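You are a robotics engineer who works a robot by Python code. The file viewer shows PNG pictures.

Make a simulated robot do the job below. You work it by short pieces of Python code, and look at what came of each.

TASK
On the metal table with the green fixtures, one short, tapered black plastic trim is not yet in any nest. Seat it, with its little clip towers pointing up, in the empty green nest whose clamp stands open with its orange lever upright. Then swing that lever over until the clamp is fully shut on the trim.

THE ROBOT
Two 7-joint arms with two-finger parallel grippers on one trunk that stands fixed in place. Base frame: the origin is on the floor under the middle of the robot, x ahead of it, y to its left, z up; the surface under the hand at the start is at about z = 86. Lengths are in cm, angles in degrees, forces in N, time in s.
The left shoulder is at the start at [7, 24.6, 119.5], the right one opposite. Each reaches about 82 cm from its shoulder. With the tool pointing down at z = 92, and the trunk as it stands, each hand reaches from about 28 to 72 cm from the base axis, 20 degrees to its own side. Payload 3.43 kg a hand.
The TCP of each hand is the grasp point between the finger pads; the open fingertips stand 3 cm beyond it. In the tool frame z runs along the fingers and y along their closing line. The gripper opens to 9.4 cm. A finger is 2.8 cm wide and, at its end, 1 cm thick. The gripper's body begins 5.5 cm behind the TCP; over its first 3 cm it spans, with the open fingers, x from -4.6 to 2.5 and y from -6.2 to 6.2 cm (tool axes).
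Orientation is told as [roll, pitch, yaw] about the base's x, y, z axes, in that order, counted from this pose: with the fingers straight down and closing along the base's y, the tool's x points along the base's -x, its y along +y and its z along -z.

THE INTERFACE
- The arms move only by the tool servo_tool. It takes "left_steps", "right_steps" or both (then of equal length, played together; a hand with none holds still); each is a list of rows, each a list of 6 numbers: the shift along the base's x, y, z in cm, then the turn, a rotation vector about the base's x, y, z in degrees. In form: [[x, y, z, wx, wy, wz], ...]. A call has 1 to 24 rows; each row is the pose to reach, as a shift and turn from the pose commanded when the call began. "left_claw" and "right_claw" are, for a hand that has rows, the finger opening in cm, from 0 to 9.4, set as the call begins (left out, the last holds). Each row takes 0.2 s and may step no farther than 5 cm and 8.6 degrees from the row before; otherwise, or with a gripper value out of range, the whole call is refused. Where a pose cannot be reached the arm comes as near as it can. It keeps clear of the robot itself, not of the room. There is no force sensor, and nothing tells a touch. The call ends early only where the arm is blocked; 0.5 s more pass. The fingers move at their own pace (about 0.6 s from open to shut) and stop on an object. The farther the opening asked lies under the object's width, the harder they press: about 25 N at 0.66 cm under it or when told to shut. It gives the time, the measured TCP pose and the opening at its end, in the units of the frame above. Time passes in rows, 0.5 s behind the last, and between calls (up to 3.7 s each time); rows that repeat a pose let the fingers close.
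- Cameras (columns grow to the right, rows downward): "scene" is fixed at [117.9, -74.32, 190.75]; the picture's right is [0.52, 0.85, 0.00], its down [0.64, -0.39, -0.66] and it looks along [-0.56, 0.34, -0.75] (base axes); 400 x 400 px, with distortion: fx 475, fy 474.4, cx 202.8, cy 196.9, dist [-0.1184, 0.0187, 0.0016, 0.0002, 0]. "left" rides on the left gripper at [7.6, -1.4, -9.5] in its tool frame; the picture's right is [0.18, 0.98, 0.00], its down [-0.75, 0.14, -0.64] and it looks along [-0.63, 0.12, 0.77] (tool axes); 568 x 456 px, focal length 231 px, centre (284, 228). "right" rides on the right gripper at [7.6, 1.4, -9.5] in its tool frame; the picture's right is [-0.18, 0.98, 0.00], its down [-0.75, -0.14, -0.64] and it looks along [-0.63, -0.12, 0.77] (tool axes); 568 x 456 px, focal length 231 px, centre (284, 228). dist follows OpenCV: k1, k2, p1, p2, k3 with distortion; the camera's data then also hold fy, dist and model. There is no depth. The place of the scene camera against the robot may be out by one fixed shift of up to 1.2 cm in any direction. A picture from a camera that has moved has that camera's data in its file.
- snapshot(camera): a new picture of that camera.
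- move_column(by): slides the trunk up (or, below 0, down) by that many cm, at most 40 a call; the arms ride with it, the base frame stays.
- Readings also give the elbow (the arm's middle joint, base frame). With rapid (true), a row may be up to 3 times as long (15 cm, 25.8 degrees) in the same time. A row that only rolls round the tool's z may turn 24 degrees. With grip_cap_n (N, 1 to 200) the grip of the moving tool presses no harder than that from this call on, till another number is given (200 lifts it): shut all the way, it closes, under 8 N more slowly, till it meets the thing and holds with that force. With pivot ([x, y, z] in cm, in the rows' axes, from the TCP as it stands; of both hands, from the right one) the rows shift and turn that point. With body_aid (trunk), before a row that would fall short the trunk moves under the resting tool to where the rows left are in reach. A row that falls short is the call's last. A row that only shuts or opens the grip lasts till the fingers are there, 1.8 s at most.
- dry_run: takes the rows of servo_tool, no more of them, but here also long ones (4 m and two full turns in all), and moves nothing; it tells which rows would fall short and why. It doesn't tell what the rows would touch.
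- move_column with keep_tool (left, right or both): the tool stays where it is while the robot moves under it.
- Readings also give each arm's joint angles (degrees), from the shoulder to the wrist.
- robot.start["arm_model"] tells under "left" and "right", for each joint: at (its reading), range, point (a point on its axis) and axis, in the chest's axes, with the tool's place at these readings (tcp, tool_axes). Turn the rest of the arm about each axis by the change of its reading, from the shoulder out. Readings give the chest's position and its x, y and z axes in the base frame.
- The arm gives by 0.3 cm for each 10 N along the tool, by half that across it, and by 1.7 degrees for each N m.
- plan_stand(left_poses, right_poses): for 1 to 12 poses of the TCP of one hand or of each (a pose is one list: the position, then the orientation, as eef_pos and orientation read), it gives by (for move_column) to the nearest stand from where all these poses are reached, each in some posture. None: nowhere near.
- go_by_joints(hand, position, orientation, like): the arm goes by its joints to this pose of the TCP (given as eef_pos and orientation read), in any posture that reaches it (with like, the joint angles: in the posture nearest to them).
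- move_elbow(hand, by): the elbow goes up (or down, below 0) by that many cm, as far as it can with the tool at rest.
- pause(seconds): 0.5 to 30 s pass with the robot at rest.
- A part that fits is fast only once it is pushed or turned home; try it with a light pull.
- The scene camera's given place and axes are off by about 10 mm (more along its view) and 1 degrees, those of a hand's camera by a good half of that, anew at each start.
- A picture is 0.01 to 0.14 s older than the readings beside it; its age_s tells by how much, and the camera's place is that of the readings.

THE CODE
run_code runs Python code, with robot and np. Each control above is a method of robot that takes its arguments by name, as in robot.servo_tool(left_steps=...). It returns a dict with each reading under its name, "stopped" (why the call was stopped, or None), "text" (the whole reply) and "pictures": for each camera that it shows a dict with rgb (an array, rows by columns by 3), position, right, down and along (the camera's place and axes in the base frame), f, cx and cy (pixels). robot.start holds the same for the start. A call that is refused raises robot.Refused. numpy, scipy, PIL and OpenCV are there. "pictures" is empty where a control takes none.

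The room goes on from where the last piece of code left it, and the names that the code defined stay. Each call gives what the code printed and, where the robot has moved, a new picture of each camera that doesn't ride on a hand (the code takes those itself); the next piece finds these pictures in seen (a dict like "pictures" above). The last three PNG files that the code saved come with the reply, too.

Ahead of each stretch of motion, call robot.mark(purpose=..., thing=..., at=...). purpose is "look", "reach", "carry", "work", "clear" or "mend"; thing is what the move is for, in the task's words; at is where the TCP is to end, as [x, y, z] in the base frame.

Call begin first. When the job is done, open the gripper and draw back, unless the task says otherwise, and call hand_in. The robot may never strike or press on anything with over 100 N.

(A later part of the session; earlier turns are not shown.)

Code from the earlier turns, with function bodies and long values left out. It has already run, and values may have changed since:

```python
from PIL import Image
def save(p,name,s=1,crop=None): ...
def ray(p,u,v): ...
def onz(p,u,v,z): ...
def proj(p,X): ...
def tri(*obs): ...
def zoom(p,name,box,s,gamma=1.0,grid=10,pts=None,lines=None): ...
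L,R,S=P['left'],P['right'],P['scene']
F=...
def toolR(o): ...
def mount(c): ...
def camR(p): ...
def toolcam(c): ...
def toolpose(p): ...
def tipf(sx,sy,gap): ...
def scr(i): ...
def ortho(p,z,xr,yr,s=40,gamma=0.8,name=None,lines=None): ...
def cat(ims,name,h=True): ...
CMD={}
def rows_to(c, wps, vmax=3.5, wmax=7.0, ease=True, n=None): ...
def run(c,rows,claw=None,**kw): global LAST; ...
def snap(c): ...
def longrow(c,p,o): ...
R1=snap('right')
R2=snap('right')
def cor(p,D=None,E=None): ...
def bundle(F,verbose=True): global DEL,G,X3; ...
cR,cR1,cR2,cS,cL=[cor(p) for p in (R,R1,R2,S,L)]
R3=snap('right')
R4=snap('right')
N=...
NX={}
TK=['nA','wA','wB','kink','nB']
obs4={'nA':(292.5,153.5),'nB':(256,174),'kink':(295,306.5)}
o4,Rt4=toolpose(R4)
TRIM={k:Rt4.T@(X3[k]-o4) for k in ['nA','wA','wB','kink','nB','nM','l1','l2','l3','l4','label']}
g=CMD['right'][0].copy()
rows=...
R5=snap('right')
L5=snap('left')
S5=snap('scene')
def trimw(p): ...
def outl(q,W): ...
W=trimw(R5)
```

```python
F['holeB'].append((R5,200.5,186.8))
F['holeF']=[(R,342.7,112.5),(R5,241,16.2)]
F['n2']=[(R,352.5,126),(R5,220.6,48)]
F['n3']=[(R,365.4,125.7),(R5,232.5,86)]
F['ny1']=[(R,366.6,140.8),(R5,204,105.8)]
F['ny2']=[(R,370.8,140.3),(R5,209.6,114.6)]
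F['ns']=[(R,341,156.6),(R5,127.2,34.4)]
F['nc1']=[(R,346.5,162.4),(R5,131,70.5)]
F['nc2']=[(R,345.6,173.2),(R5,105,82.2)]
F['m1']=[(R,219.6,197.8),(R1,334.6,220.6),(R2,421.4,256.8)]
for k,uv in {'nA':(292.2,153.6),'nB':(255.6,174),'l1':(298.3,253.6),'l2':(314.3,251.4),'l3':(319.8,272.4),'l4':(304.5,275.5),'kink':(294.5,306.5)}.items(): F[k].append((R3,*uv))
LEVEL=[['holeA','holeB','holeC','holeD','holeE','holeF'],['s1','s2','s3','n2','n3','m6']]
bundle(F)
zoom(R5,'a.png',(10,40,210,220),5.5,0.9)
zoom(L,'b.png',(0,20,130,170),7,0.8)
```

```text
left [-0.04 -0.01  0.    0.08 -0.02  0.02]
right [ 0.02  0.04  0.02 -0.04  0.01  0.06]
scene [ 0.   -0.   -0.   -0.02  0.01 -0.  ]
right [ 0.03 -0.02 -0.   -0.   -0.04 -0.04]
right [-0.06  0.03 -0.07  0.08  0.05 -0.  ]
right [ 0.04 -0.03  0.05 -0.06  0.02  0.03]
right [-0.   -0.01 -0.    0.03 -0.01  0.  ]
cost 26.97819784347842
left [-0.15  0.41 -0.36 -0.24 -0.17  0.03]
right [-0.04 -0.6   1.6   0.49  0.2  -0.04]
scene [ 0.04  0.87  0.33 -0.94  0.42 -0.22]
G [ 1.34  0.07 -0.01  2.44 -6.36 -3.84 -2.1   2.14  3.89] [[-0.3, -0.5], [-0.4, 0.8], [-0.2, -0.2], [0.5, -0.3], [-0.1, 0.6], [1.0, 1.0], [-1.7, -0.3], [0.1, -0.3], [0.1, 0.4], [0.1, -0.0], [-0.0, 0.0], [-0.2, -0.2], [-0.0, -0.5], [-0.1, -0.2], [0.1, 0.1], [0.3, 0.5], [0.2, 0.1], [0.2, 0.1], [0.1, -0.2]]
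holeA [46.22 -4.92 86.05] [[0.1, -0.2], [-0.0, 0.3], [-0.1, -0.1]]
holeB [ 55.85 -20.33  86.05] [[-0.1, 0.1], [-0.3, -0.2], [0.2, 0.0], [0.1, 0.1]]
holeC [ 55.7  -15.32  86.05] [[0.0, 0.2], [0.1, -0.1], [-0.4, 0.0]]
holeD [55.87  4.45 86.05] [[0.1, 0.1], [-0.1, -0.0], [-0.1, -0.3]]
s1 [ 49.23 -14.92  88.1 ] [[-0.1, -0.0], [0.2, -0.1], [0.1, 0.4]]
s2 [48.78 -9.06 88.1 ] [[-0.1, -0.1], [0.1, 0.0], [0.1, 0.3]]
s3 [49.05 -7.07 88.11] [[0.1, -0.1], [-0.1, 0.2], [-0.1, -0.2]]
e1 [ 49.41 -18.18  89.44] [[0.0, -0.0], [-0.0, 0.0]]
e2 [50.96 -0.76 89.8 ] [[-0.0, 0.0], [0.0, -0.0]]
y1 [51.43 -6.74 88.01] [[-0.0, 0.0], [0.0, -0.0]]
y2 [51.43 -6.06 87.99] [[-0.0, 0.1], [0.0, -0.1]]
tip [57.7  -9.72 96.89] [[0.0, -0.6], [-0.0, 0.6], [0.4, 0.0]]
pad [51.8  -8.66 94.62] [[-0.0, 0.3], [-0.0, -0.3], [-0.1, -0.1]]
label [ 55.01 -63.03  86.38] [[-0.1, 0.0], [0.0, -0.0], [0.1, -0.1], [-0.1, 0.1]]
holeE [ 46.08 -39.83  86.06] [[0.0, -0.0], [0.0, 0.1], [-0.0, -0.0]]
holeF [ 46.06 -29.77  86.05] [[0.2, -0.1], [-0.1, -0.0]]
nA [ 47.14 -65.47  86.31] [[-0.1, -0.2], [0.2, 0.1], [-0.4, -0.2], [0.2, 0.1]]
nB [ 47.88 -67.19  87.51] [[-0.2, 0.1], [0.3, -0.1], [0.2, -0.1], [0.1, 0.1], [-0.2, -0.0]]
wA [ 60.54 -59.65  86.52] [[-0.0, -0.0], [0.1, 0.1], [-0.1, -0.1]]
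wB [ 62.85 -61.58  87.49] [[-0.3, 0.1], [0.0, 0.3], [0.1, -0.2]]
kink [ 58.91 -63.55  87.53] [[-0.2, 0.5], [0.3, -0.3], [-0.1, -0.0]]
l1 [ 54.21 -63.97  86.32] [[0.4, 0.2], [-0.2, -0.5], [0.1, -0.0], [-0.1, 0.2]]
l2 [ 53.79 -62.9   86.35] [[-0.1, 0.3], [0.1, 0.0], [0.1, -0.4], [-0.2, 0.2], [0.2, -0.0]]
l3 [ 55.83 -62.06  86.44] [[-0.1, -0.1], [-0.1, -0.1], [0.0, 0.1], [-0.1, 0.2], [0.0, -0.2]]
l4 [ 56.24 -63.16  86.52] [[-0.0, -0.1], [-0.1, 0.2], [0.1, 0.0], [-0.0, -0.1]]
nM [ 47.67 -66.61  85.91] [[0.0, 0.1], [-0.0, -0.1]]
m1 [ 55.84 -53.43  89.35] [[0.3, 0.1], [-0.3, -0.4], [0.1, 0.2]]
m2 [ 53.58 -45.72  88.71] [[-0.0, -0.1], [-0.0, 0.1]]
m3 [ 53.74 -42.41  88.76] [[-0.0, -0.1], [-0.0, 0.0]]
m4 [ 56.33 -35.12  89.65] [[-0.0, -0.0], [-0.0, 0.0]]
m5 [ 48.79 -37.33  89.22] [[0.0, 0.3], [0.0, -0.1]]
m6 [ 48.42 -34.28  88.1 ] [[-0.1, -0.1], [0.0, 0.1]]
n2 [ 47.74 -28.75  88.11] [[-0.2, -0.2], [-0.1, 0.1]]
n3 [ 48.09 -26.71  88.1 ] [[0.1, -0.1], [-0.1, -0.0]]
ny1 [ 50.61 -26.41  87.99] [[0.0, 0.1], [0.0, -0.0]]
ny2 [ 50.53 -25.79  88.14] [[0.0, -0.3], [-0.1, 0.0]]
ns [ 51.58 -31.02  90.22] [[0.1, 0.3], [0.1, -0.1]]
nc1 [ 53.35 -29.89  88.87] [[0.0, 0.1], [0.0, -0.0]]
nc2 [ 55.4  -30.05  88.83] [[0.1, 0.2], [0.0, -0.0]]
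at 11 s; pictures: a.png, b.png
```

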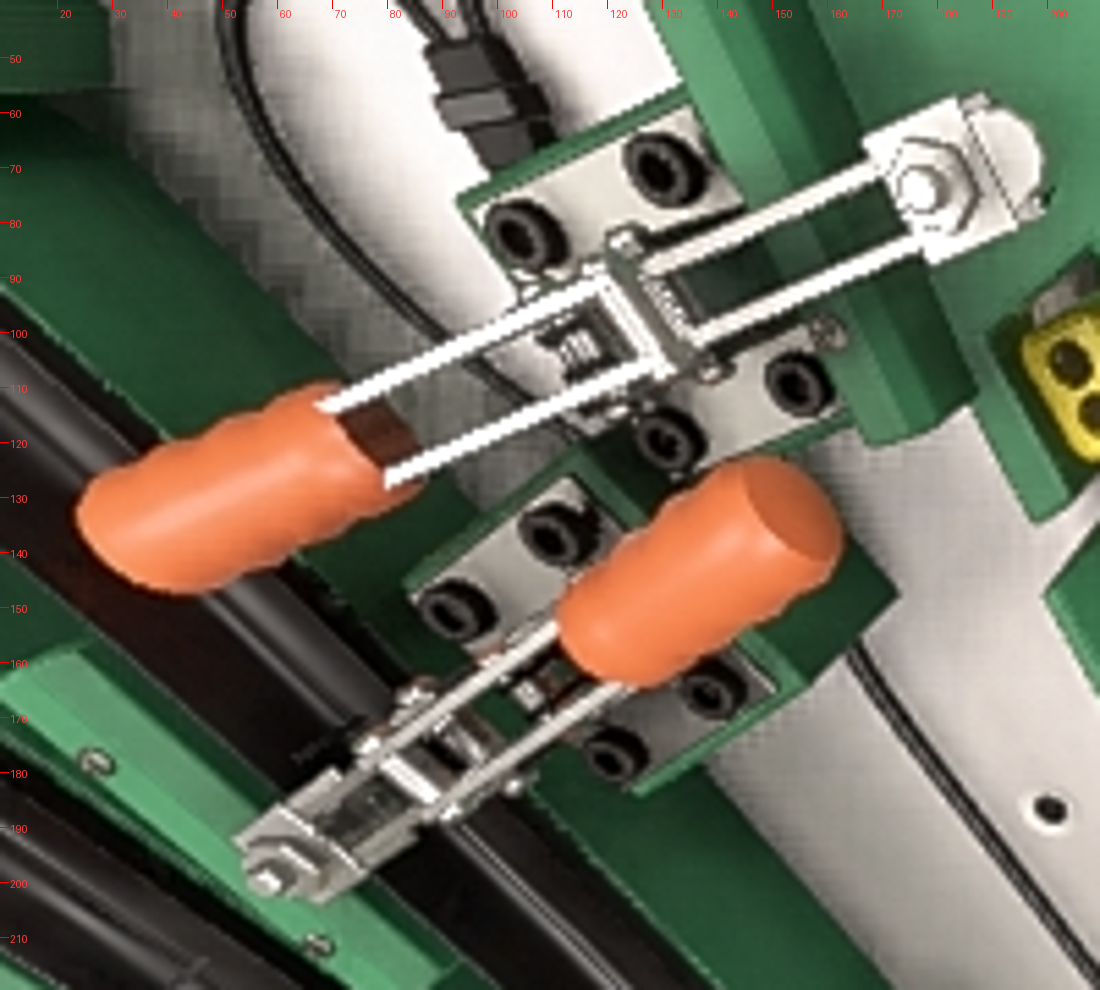

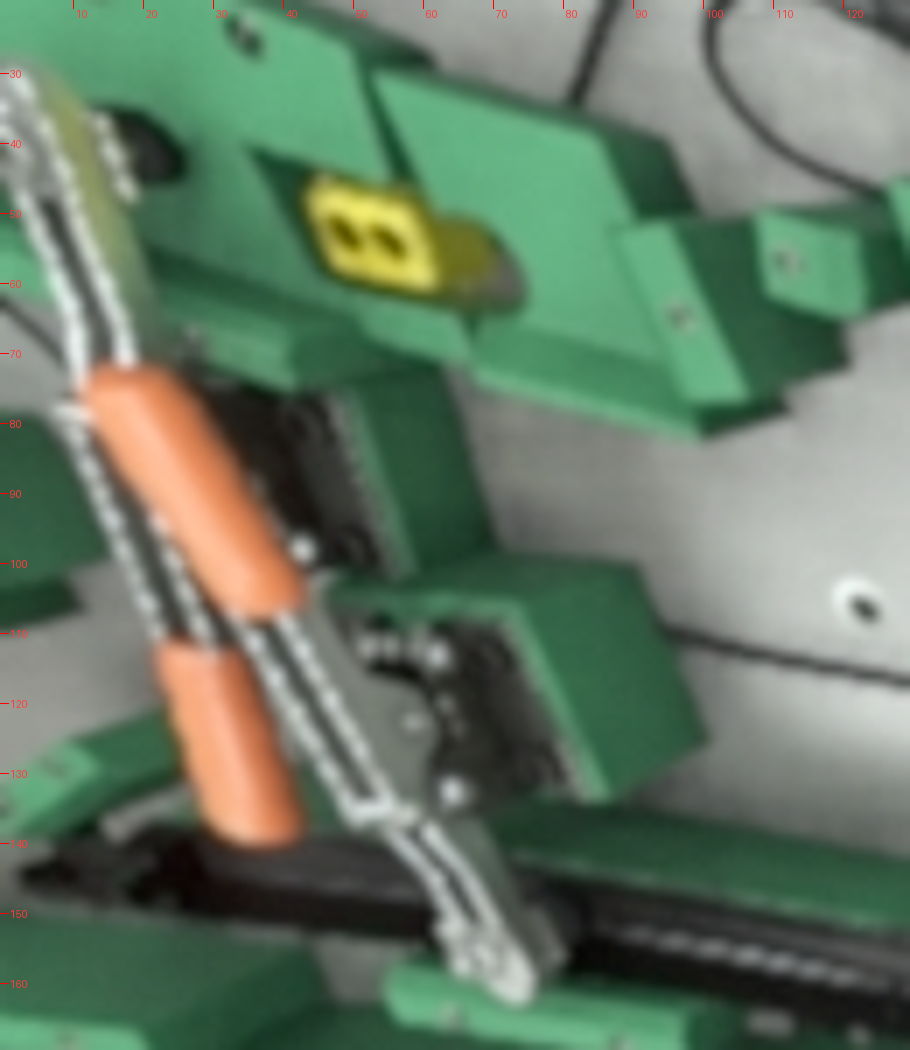

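```python
for k,ob in N.items():
    X,e=tri(*[(cor(p),u,v) for p,u,v in ob]); NX[k]=X; print(k,X.round(2),e)
o3,Rt3=toolpose(R3); o3=o3+R3['E'][:3]
TRIM={k:Rt3.T@(X3[k]-o3)+np.array([0,0.03,0]) for k in ['nA','wA','wB','kink','nB','nM','l1','l2','l3','l4','label']}
print({k:v.round(2) for k,v in TRIM.items()})
wM=onz(cor(R1),263,241,86.15); print('wM',wM, Rt3.T@(wM-o3)); TRIM['wM']=Rt3.T@(wM-o3)
tg=np.array([50.25,-14.58,91.85]); Rg=toolR([0,0,78.3])
WT={k:tg+Rg@v for k,v in TRIM.items()}
for k,v in WT.items(): print(k,v.round(2))
def flat(W): return [[W[k] for k in TK+TK[:1]],[W['nM'],W['wM']]]
nl=[[NX['wb_in_near'],NX['wb_in_far']],[NX['nb_in_near'],NX['nb_in_far']],[NX['lip_bot_n'],NX['lip_bot_w'],NX['lip_top_w'],NX['lip_top_n']]]
cat([ortho(p,88.1,(46,56),(-21,2),45,lines=flat(WT)+nl) for p in (L,R)],'a.png',False)
```

```text
wb_in_near [50.31 -2.04 89.38] [0.03, 0.03]
wb_in_far [52.3  -1.3  89.31] [0.03, 0.03]
wb_top_near [50.13 -1.56 89.7 ] [0.02, 0.02]
wb_top_far [52.07 -0.9  89.91] [0.04, 0.04]
wb_out_near [49.81 -0.73 89.82] [0.09, 0.09]
wb_out_far [51.83 -0.   89.74] [0.01, 0.01]
pad_near_w [49.54 -2.51 88.13] [0.0, 0.0]
pad_near_n [49.32 -5.39 88.11] [0.01, 0.01]
lip_bot_w [52.4  -1.55 88.14] [0.0, 0.0]
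lip_top_w [53.06 -1.29 89.03] [0.0, 0.0]
lip_top_n [52.89 -4.95 89.06] [0.01, 0.01]
lip_bot_n [52.21 -5.06 88.15] [0.02, 0.02]
pl_n_near [ 48.14 -17.01  88.02] [0.03, 0.03]
pl_n_far [ 51.03 -16.4   87.98] [0.02, 0.02]
nb_out_near [ 48.81 -18.58  89.34] [0.0, 0.0]
nb_out_far [ 49.96 -18.68  89.46] [0.05, 0.05]
nb_in_near [ 48.95 -17.25  88.84] [0.07, 0.07]
nb_in_far [ 50.07 -17.3   89.  ] [0.03, 0.03]
{'nA': array([2.54, 0.91, 3.45]), 'wA': array([-11.99,   2.35,   3.29]), 'wB': array([-13.6 ,  -0.19,   2.32]), 'kink': array([-9.25, -0.86,  2.27]), 'nB': array([ 2.36, -0.95,  2.26]), 'nM': array([ 2.39, -0.34,  3.85]), 'l1': array([-4.64,  0.17,  3.47]), 'l2': array([-4.57,  1.32,  3.43]), 'l3': array([-6.77,  1.49,  3.35]), 'l4': array([-6.83,  0.32,  3.27]), 'label': array([-5.7 ,  0.83,  3.4 ])}
wM [ 62.35264351 -61.11866657  86.15      ] [-13.27117219   0.36421093   3.65415531]
nA [ 48.84 -16.89  88.4 ]
wA [50.38 -2.36 88.56]
wB [53.2  -1.3  89.53]
kink [52.97 -5.69 89.58]
nB [ 50.7  -17.08  89.59]
nM [ 50.1  -16.99  88.  ]
l1 [ 51.02 -10.    88.38]
l2 [49.89 -9.83 88.42]
l3 [50.16 -7.64 88.5 ]
l4 [51.32 -7.83 88.58]
label [50.59 -8.84 88.45]
wM [52.58 -1.51 88.2 ]
at 11 s; pictures: a.png
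```

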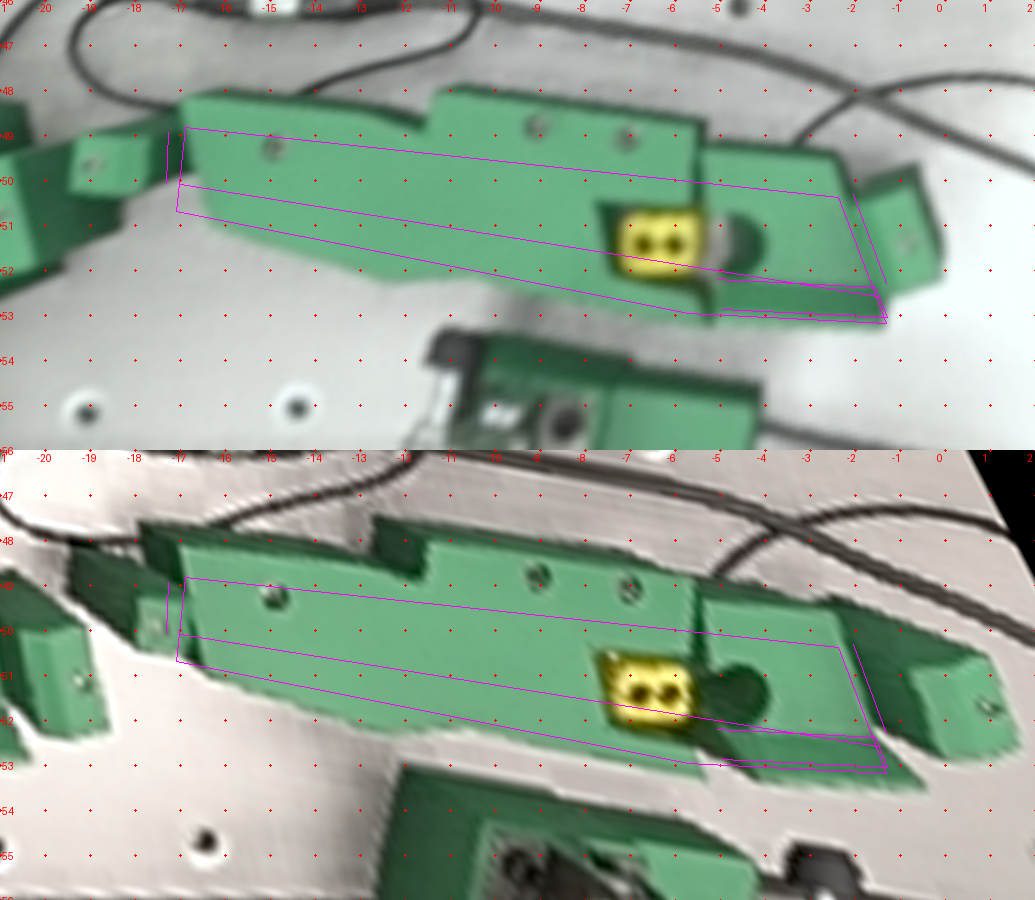

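```python
rows=rows_to('right',[([47.6,-15.6,95.0],toolR([0,0,78.5])),([48.6,-14.6,94.3],toolR([0,0,78.5])),([50.15,-14.58,94.0],toolR([0,0,78.5]))],vmax=1.8)
r=run('right',rows)
R6=snap('right'); L6=snap('left'); S6=snap('scene')
W=trimw(R6); print({k:v.round(2) for k,v in W.items()})
zoom(L6,'a.png',(70,20,290,150),5,0.6,lines=outl(cor(L6),W))
zoom(R6,'b.png',(170,60,350,240),6,0.6,pts=proj(cor(R6),[X3[k] for k in ['holeB','holeC','e1','s1']]+[W['nA'],W['nB']]+[NX[k] for k in NX if k[:2] in ('nb','pl')]))
save(R6,'c.png',2)
```

```text
stopped None pos [50.27, -14.39, 93.76] ori [0.1, -0.1, 78.7] gap 1.88 cmd [ 50.15 -14.58  94.  ] elbow [31.57, -39.17, 125.39] J [107.3, 35.2, 58.1, 99.5, 79.2, 78.9, 136.9]
snap right [ 50.29 -14.49  93.9 ] [ 0.19 -0.15 78.61]
snap left [ 51.31   2.6  112.57] [ 0.03 -0.   -0.06]
{'nA': array([ 48.88, -16.79,  90.44]), 'wA': array([50.35, -2.25, 90.65]), 'wB': array([53.16, -1.18, 91.61]), 'kink': array([52.95, -5.58, 91.65]), 'nB': array([ 50.74, -16.98,  91.63]), 'nM': array([ 50.14, -16.88,  90.04]), 'l1': array([51.03, -9.89, 90.44]), 'l2': array([49.89, -9.73, 90.48]), 'l3': array([50.15, -7.54, 90.57]), 'l4': array([51.31, -7.72, 90.65]), 'label': array([50.59, -8.73, 90.51]), 'wM': array([52.54, -1.39, 90.28])}
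at 13 s; pictures: scene, a.png, b.png, c.png
```

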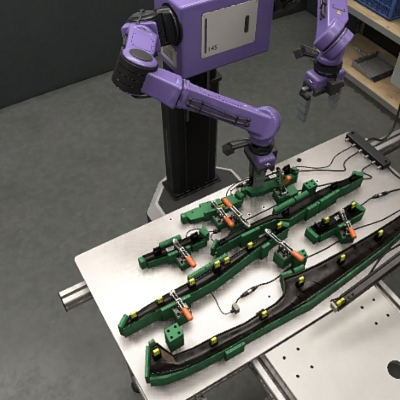

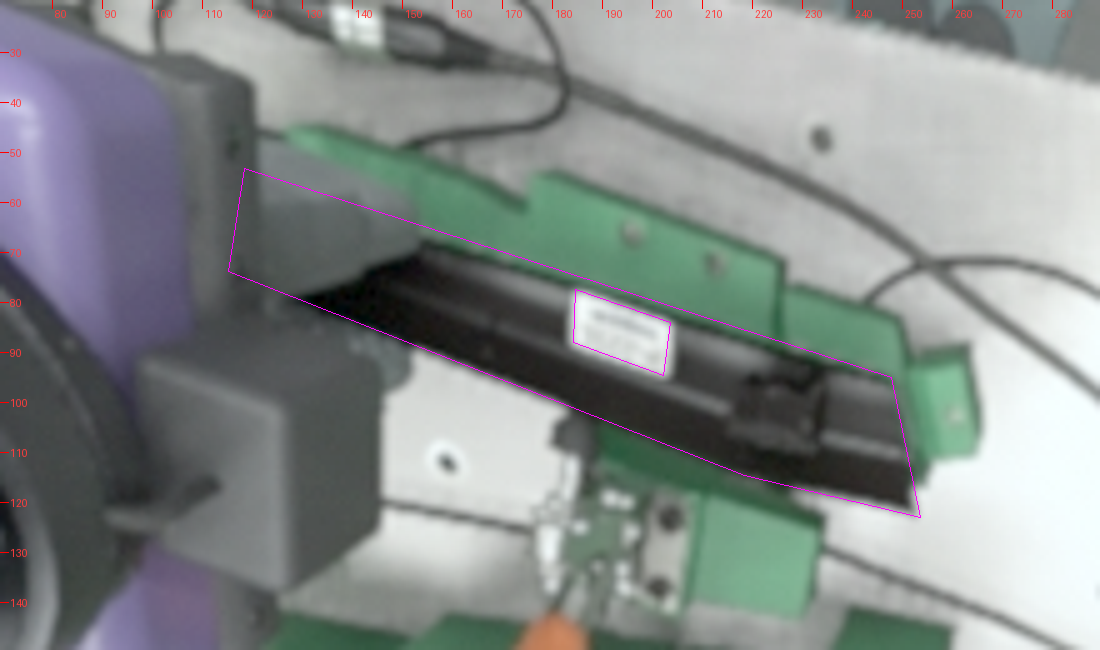

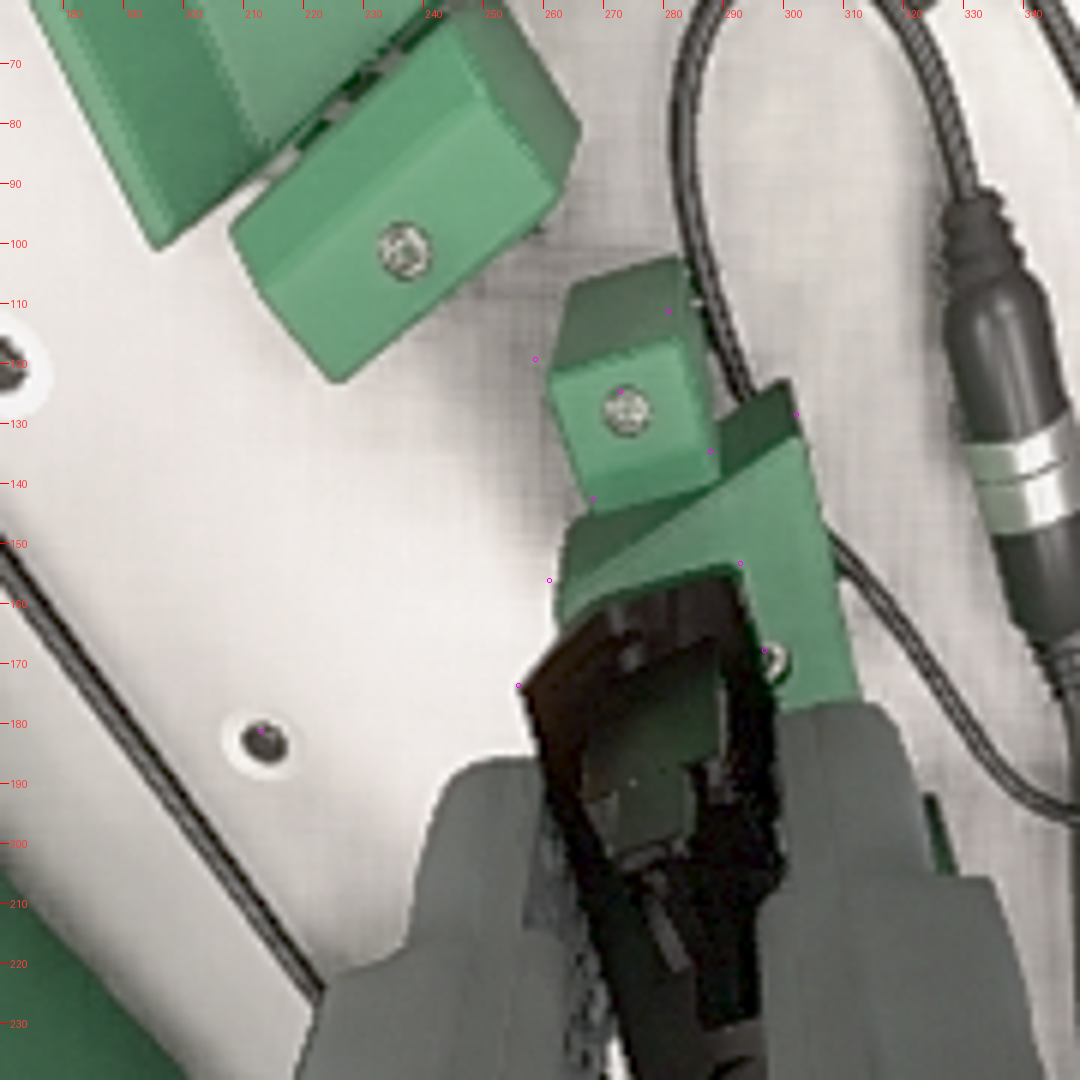

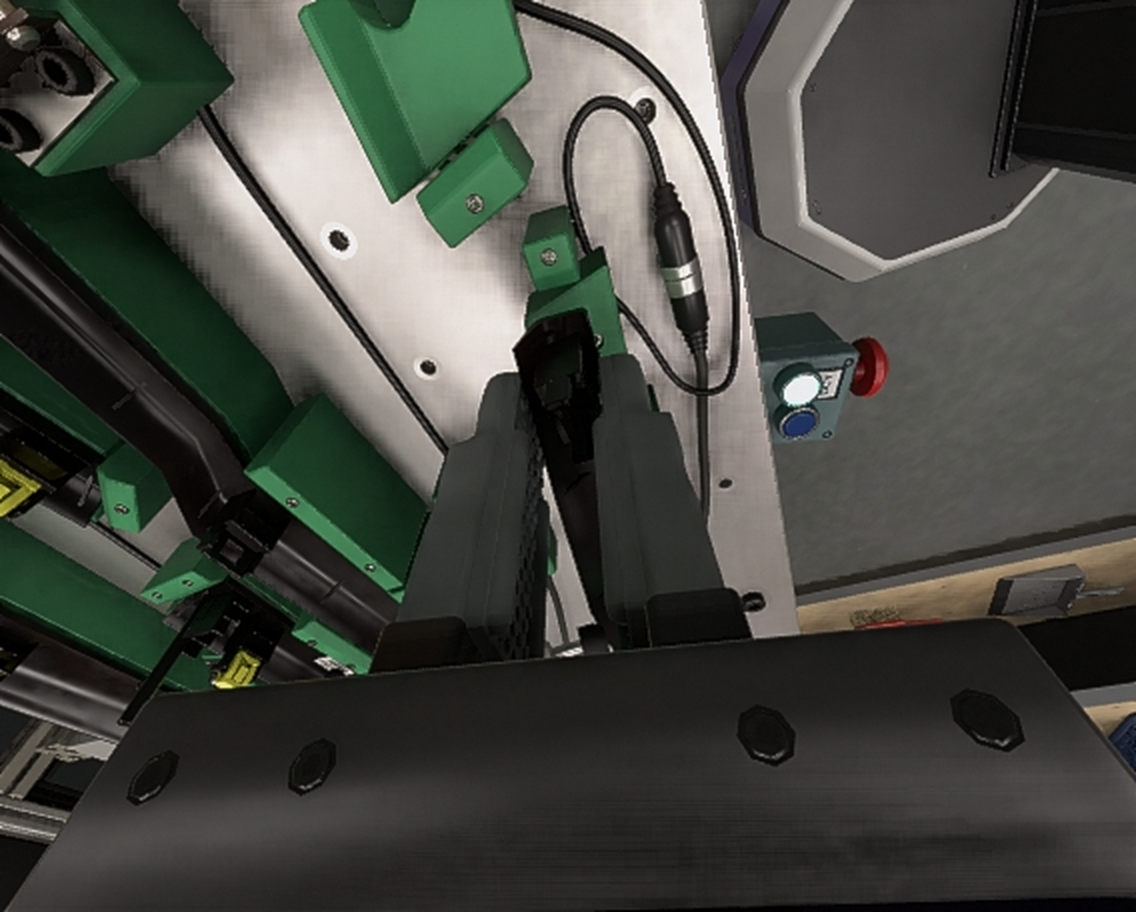

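```python
F['holeB'].append((R6,169.5,120)); F['holeC'].append((R6,213.6,183)); F['e1'].append((R6,274,127.8)); F['holeA'].append((R6,362.5,241.5))
F['s1'].append((R6,297.7,170))
F['ne2']=[(R,412,136),(L,96.8,64.5),(R6,237,101.2)]
F['nb_out_near']=N['nb_out_near']+[(R6,283,115)]
F['nb_out_far']=N['nb_out_far']+[(R6,260.3,122)]
F['nb_in_near']=N['nb_in_near']+[(R6,289.5,139)]
F['nb_in_far']=N['nb_in_far']+[(R6,268,145)]
F['pl_n_near']=N['pl_n_near']+[(R6,302.7,131.5)]
F['q1']=[(R,438,189.3),(L,157.7,156),(R6,146.5,251)]
F['q1']=[(R,438,189.3),(L,157.7,156),(R6,146.5,251)]
F['q2']=[(R,463,184.6),(R6,185,283.5)]
bundle(F)
for k,ob in N.items():
    X,e=tri(*[(cor(p),u,v) for p,u,v in ob]); NX[k]=X3.get(k,X); print(k,NX[k].round(2),e)
o3,Rt3=toolpose(R3); o3=o3+R3['E'][:3]
TRIM={k:Rt3.T@(X3[k]-o3)+np.array([0,0.03,0]) for k in ['nA','wA','wB','kink','nB','nM','l1','l2','l3','l4','label']}
W=trimw(R6); print({k:v.round(2) for k,v in W.items()})
zoom(L6,'a.png',(170,60,280,140),10,0.6,lines=outl(cor(L6),W),grid=5)
```

```text
left [-0.04  0.01  0.02  0.05  0.    0.05]
right [ 0.02  0.06  0.01 -0.03 -0.02  0.08]
scene [ 0.   -0.   -0.   -0.02  0.01 -0.  ]
right [ 0.   -0.08  0.01  0.09 -0.01  0.02]
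right [ 0.02  0.01  0.01 -0.07  0.03 -0.06]
right [-0.06  0.03 -0.08  0.08  0.03 -0.  ]
right [ 0.05 -0.03  0.04 -0.05  0.02  0.02]
right [ 0.   -0.01 -0.01  0.04 -0.02  0.  ]
cost 42.60778107618205
left [-0.15  0.4  -0.47 -0.36 -0.13  0.06]
right [-0.04 -0.61  1.5   0.42  0.2  -0.03]
scene [-0.05  0.63  0.22 -1.03  0.46 -0.21]
G [ 1.36  0.09 -0.01  2.46 -6.41 -3.88 -2.12  2.16  3.93] [[-0.2, -0.5], [-0.2, 0.8], [-0.3, -0.1], [0.4, -0.2], [-0.0, 0.6], [1.0, 1.0], [-1.9, -0.4], [-0.1, -0.4], [0.1, 0.4], [0.1, -0.0], [-0.0, 0.0], [-0.1, -0.2], [-0.0, -0.3], [-0.1, -0.1], [0.1, 0.0], [0.2, 0.3], [0.3, 0.2], [0.1, 0.2], [-0.0, -0.1]]
holeA [46.23 -4.87 86.07] [[0.1, -0.1], [-0.1, 0.4], [-0.1, -0.1], [0.2, 0.0]]
holeB [ 55.85 -20.24  86.09] [[0.3, 0.1], [0.1, -0.2], [0.4, -0.1], [-0.2, -0.4], [0.2, 0.3]]
holeC [ 55.73 -15.31  86.08] [[-0.1, 0.2], [-0.1, 0.0], [-0.4, 0.2], [0.2, 0.1]]
holeD [55.9   4.52 86.07] [[0.1, 0.1], [-0.1, 0.0], [-0.0, -0.3]]
s1 [ 49.22 -14.89  88.13] [[-0.1, -0.2], [0.1, -0.1], [0.1, 0.4], [-0.1, 0.1]]
s2 [48.78 -9.03 88.13] [[-0.1, -0.1], [0.1, 0.0], [0.1, 0.3]]
s3 [49.05 -7.03 88.14] [[0.2, -0.1], [-0.1, 0.2], [-0.1, -0.2]]
e1 [ 49.4  -18.15  89.46] [[-0.0, -0.1], [-0.1, -0.0], [-0.0, 0.1]]
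e2 [50.96 -0.71 89.83] [[-0.0, 0.0], [0.0, -0.0]]
y1 [51.44 -6.7  88.05] [[0.0, -0.0], [-0.0, 0.0]]
y2 [51.44 -6.02 88.02] [[-0.0, 0.0], [0.0, -0.0]]
tip [57.7  -9.7  96.95] [[0.0, -0.6], [-0.0, 0.7], [0.4, -0.0]]
pad [51.79 -8.64 94.67] [[-0.0, 0.3], [-0.0, -0.3], [-0.2, -0.2]]
label [ 54.98 -63.04  86.43] [[-0.1, 0.0], [0.0, -0.0], [0.1, -0.1], [-0.1, 0.1]]
holeE [ 46.05 -39.81  86.09] [[0.1, -0.1], [0.0, 0.0], [-0.0, -0.0]]
holeF [ 46.04 -29.75  86.07] [[0.2, -0.2], [-0.1, -0.0]]
nA [ 47.1  -65.48  86.34] [[-0.1, -0.2], [0.2, 0.1], [-0.4, -0.1], [0.2, 0.1]]
nB [ 47.84 -67.2   87.54] [[-0.2, 0.1], [0.3, -0.0], [0.1, -0.1], [0.1, 0.1], [-0.2, -0.0]]
wA [ 60.51 -59.66  86.58] [[-0.0, -0.1], [0.1, 0.1], [-0.1, -0.1]]
wB [ 62.82 -61.59  87.55] [[-0.3, 0.1], [0.0, 0.3], [0.1, -0.2]]
kink [ 58.87 -63.56  87.59] [[-0.2, 0.5], [0.3, -0.3], [-0.1, -0.0]]
l1 [ 54.17 -63.99  86.37] [[0.4, 0.2], [-0.2, -0.5], [0.1, -0.0], [-0.1, 0.2]]
l2 [ 53.76 -62.91  86.4 ] [[-0.1, 0.3], [0.1, -0.0], [0.1, -0.4], [-0.2, 0.2], [0.2, -0.1]]
l3 [ 55.8  -62.07  86.49] [[-0.1, -0.1], [-0.1, -0.1], [0.0, 0.1], [-0.0, 0.2], [0.0, -0.2]]
l4 [ 56.21 -63.17  86.58] [[-0.1, -0.1], [-0.1, 0.2], [0.1, 0.0], [-0.0, -0.1]]
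nM [ 47.63 -66.63  85.95] [[0.0, 0.1], [-0.0, -0.0]]
m1 [ 55.81 -53.43  89.41] [[0.3, 0.1], [-0.3, -0.4], [0.1, 0.2]]
m2 [ 53.55 -45.71  88.77] [[-0.0, -0.1], [-0.0, 0.1]]
m3 [ 53.71 -42.4   88.82] [[-0.0, -0.1], [-0.0, 0.0]]
m4 [ 56.31 -35.1   89.7 ] [[-0.0, -0.0], [-0.0, 0.0]]
m5 [ 48.76 -37.32  89.26] [[0.0, 0.3], [0.0, -0.1]]
m6 [ 48.4  -34.25  88.14] [[-0.0, -0.1], [-0.0, 0.1]]
n2 [ 47.72 -28.73  88.14] [[-0.1, -0.3], [-0.1, 0.1]]
n3 [ 48.08 -26.67  88.13] [[0.2, -0.2], [-0.1, -0.0]]
ny1 [ 50.62 -26.37  87.97] [[0.0, 0.1], [0.0, -0.0]]
ny2 [ 50.55 -25.74  88.11] [[0.0, -0.3], [-0.1, 0.0]]
ns [ 51.58 -31.    90.26] [[0.1, 0.3], [0.1, -0.1]]
nc1 [ 53.36 -29.86  88.89] [[0.0, 0.1], [0.0, -0.0]]
nc2 [ 55.41 -30.03  88.84] [[0.1, 0.2], [0.1, -0.1]]
ne2 [ 50.49 -19.96  89.74] [[0.0, 0.1], [0.1, 0.3], [0.1, -0.1]]
nb_out_near [ 48.77 -18.53  89.38] [[0.0, -0.3], [0.2, -0.3], [-0.3, 0.0]]
nb_out_far [ 49.94 -18.66  89.45] [[0.1, -0.8], [-0.3, 0.2], [-0.1, 0.2]]
nb_in_near [ 48.92 -17.18  88.94] [[-0.1, 0.5], [0.7, -0.6], [-0.1, -0.2]]
nb_in_far [ 50.12 -17.31  89.  ] [[-0.2, 0.6], [-0.4, 0.1], [0.4, 0.0]]
pl_n_near [ 48.15 -16.98  88.04] [[0.1, -0.2], [-0.1, 0.2], [0.0, 0.1]]
q1 [ 60.42 -14.39  90.7 ] [[-0.2, 0.6], [0.3, -0.5], [-0.0, -0.1]]
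q2 [ 60.47 -10.24  90.51] [[-0.2, 0.1], [0.1, 0.1]]
wb_in_near [50.32 -2.   89.41] [0.03, 0.03]
wb_in_far [52.31 -1.25 89.34] [0.03, 0.03]
wb_top_near [50.14 -1.51 89.73] [0.02, 0.02]
wb_top_far [52.08 -0.85 89.94] [0.04, 0.04]
wb_out_near [49.82 -0.68 89.85] [0.09, 0.09]
wb_out_far [5.184e+01 5.000e-02 8.977e+01] [0.01, 0.01]
pad_near_w [49.55 -2.46 88.16] [0.0, 0.0]
pad_near_n [49.32 -5.35 88.14] [0.01, 0.01]
lip_bot_w [52.41 -1.5  88.17] [0.01, 0.01]
lip_top_w [53.08 -1.24 89.06] [0.01, 0.01]
lip_top_n [52.9  -4.91 89.09] [0.01, 0.01]
lip_bot_n [52.22 -5.02 88.18] [0.03, 0.03]
pl_n_near [ 48.15 -16.98  88.04] [0.03, 0.03]
pl_n_far [ 51.03 -16.37  88.01] [0.01, 0.01]
nb_out_near [ 48.77 -18.53  89.38] [0.0, 0.0]
nb_out_far [ 49.94 -18.66  89.45] [0.06, 0.06]
nb_in_near [ 48.92 -17.18  88.94] [0.07, 0.07]
nb_in_far [ 50.12 -17.31  89.  ] [0.03, 0.03]
{'nA': array([ 48.87, -16.91,  90.49]), 'wA': array([50.34, -2.36, 90.72]), 'wB': array([53.16, -1.29, 91.69]), 'kink': array([52.95, -5.7 , 91.73]), 'nB': array([ 50.73, -17.1 ,  91.68]), 'nM': array([ 50.13, -17.  ,  90.09]), 'l1': array([ 51.02, -10.  ,  90.51]), 'l2': array([49.88, -9.84, 90.55]), 'l3': array([50.15, -7.65, 90.64]), 'l4': array([51.31, -7.83, 90.72]), 'label': array([50.58, -8.84, 90.58])}
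at 13 s; pictures: a.png
```

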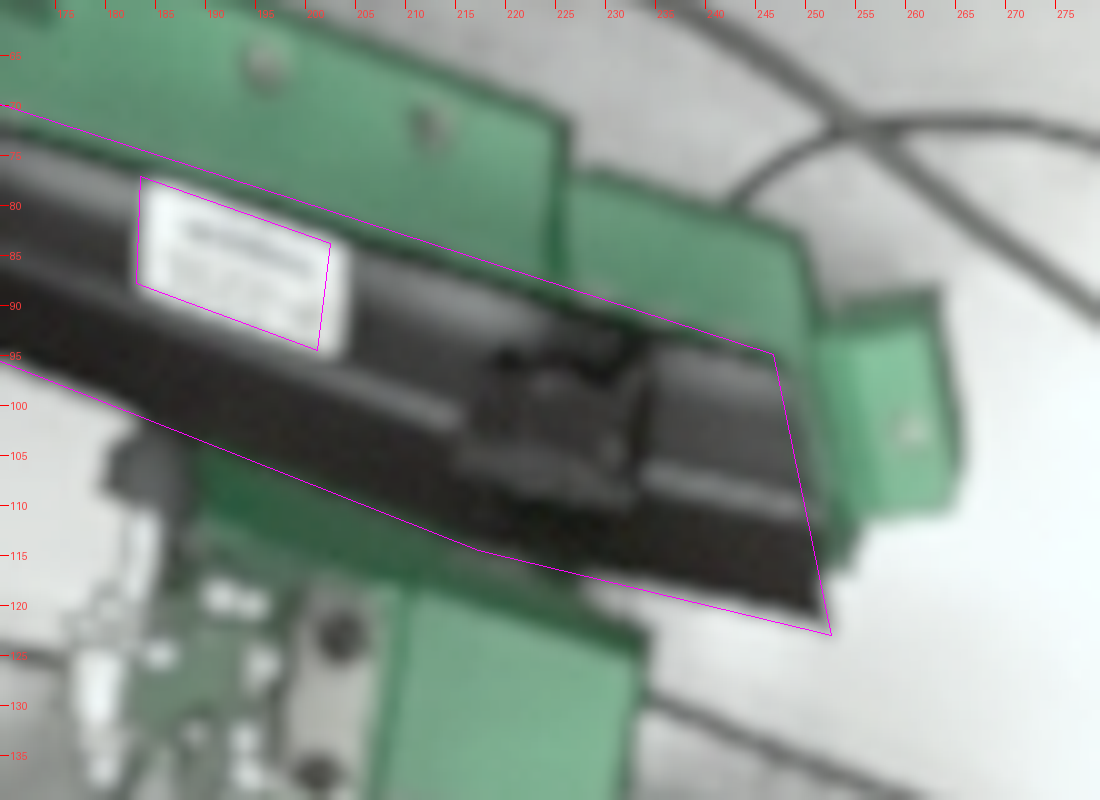

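```python
print(onz(cor(L),250,110.5,90.45))
r=run('right',rows_to('right',[([50.17,-14.58,91.87],toolR([0,0,78.4]))],vmax=0.55))
R7=snap('right'); L7=snap('left')
W=trimw(R7); print({k:v.round(2) for k,v in W.items()})
zoom(L7,'a.png',(100,30,280,130),6,0.6,lines=outl(cor(L),W),grid=10)
zoom(R7,'b.png',(220,100,340,240),8,0.6,pts=proj(cor(R7),[X3[k] for k in ['holeB','holeC','e1','s1']]+[W['nA'],W['nB']]+[NX[k] for k in NX if k[:2] in ('nb','pl')]))
```

```text
[51.99415115 -1.82857568 90.45      ]
stopped None pos [50.28, -14.61, 91.91] ori [0.1, -0.1, 78.7] gap 1.88 cmd [ 50.17 -14.58  91.87] elbow [31.81, -38.93, 124.41] J [105.0, 34.7, 57.6, 98.7, 78.2, 76.7, 138.1]
snap right [ 50.28 -14.52  91.84] [ 0.23 -0.08 78.63]
snap left [ 51.32   2.61 112.57] [ 0.01  0.01 -0.05]
{'nA': array([ 48.85, -16.86,  88.43]), 'wA': array([50.32, -2.32, 88.65]), 'wB': array([53.13, -1.24, 89.62]), 'kink': array([52.92, -5.65, 89.66]), 'nB': array([ 50.72, -17.06,  89.63]), 'nM': array([ 50.11, -16.96,  88.03]), 'l1': array([51.  , -9.96, 88.45]), 'l2': array([49.86, -9.8 , 88.48]), 'l3': array([50.12, -7.61, 88.57]), 'l4': array([51.28, -7.79, 88.65]), 'label': array([50.56, -8.79, 88.51])}
at 14 s; pictures: scene, a.png, b.png
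```

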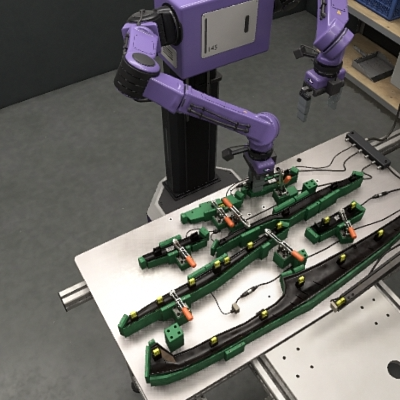

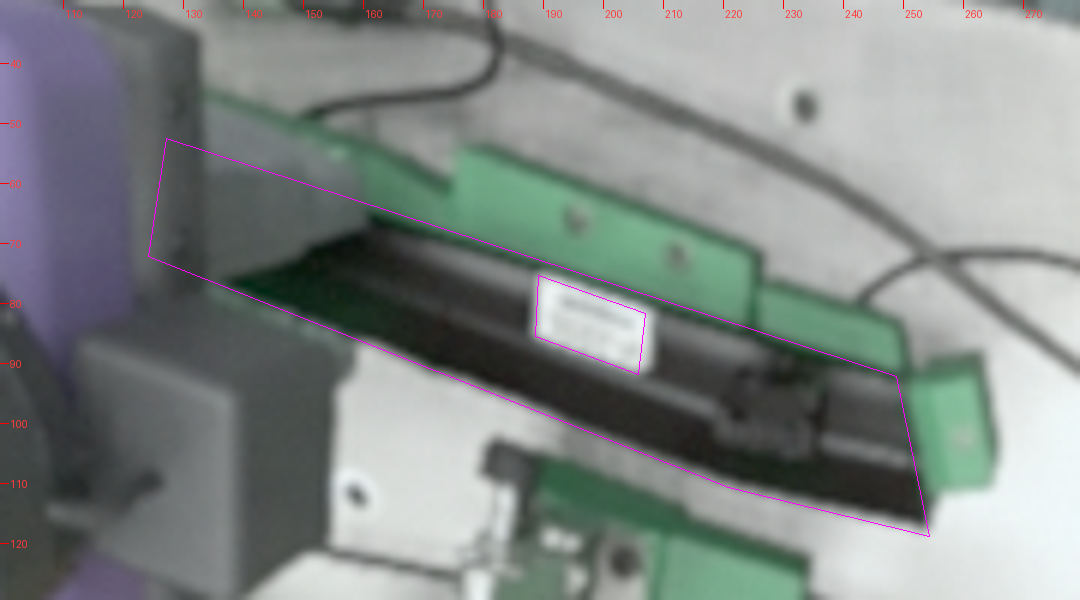

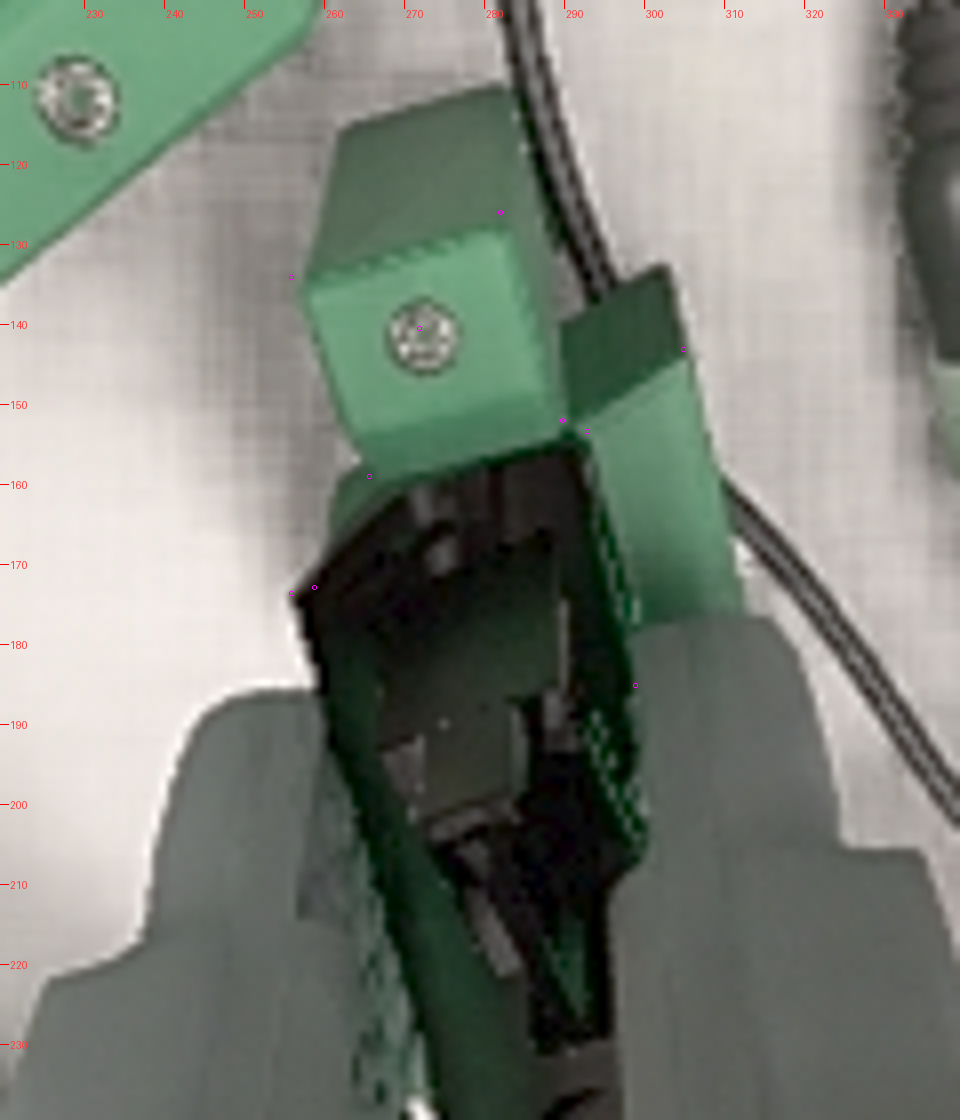

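```python
zoom(R,'a.png',(445,132,525,200),13,0.9,grid=5)
zoom(L,'b.png',(155,95,220,175),13,0.9,grid=5)
cat([Image.fromarray(((S['rgb']/255.)**0.8*255).astype(np.uint8)).crop(b).resize((600,720),Image.BICUBIC) for b in [(258,160,298,208),(200,190,240,238)]],'c.png')
```

```text
at 14 s; pictures: a.png, b.png, c.png
```

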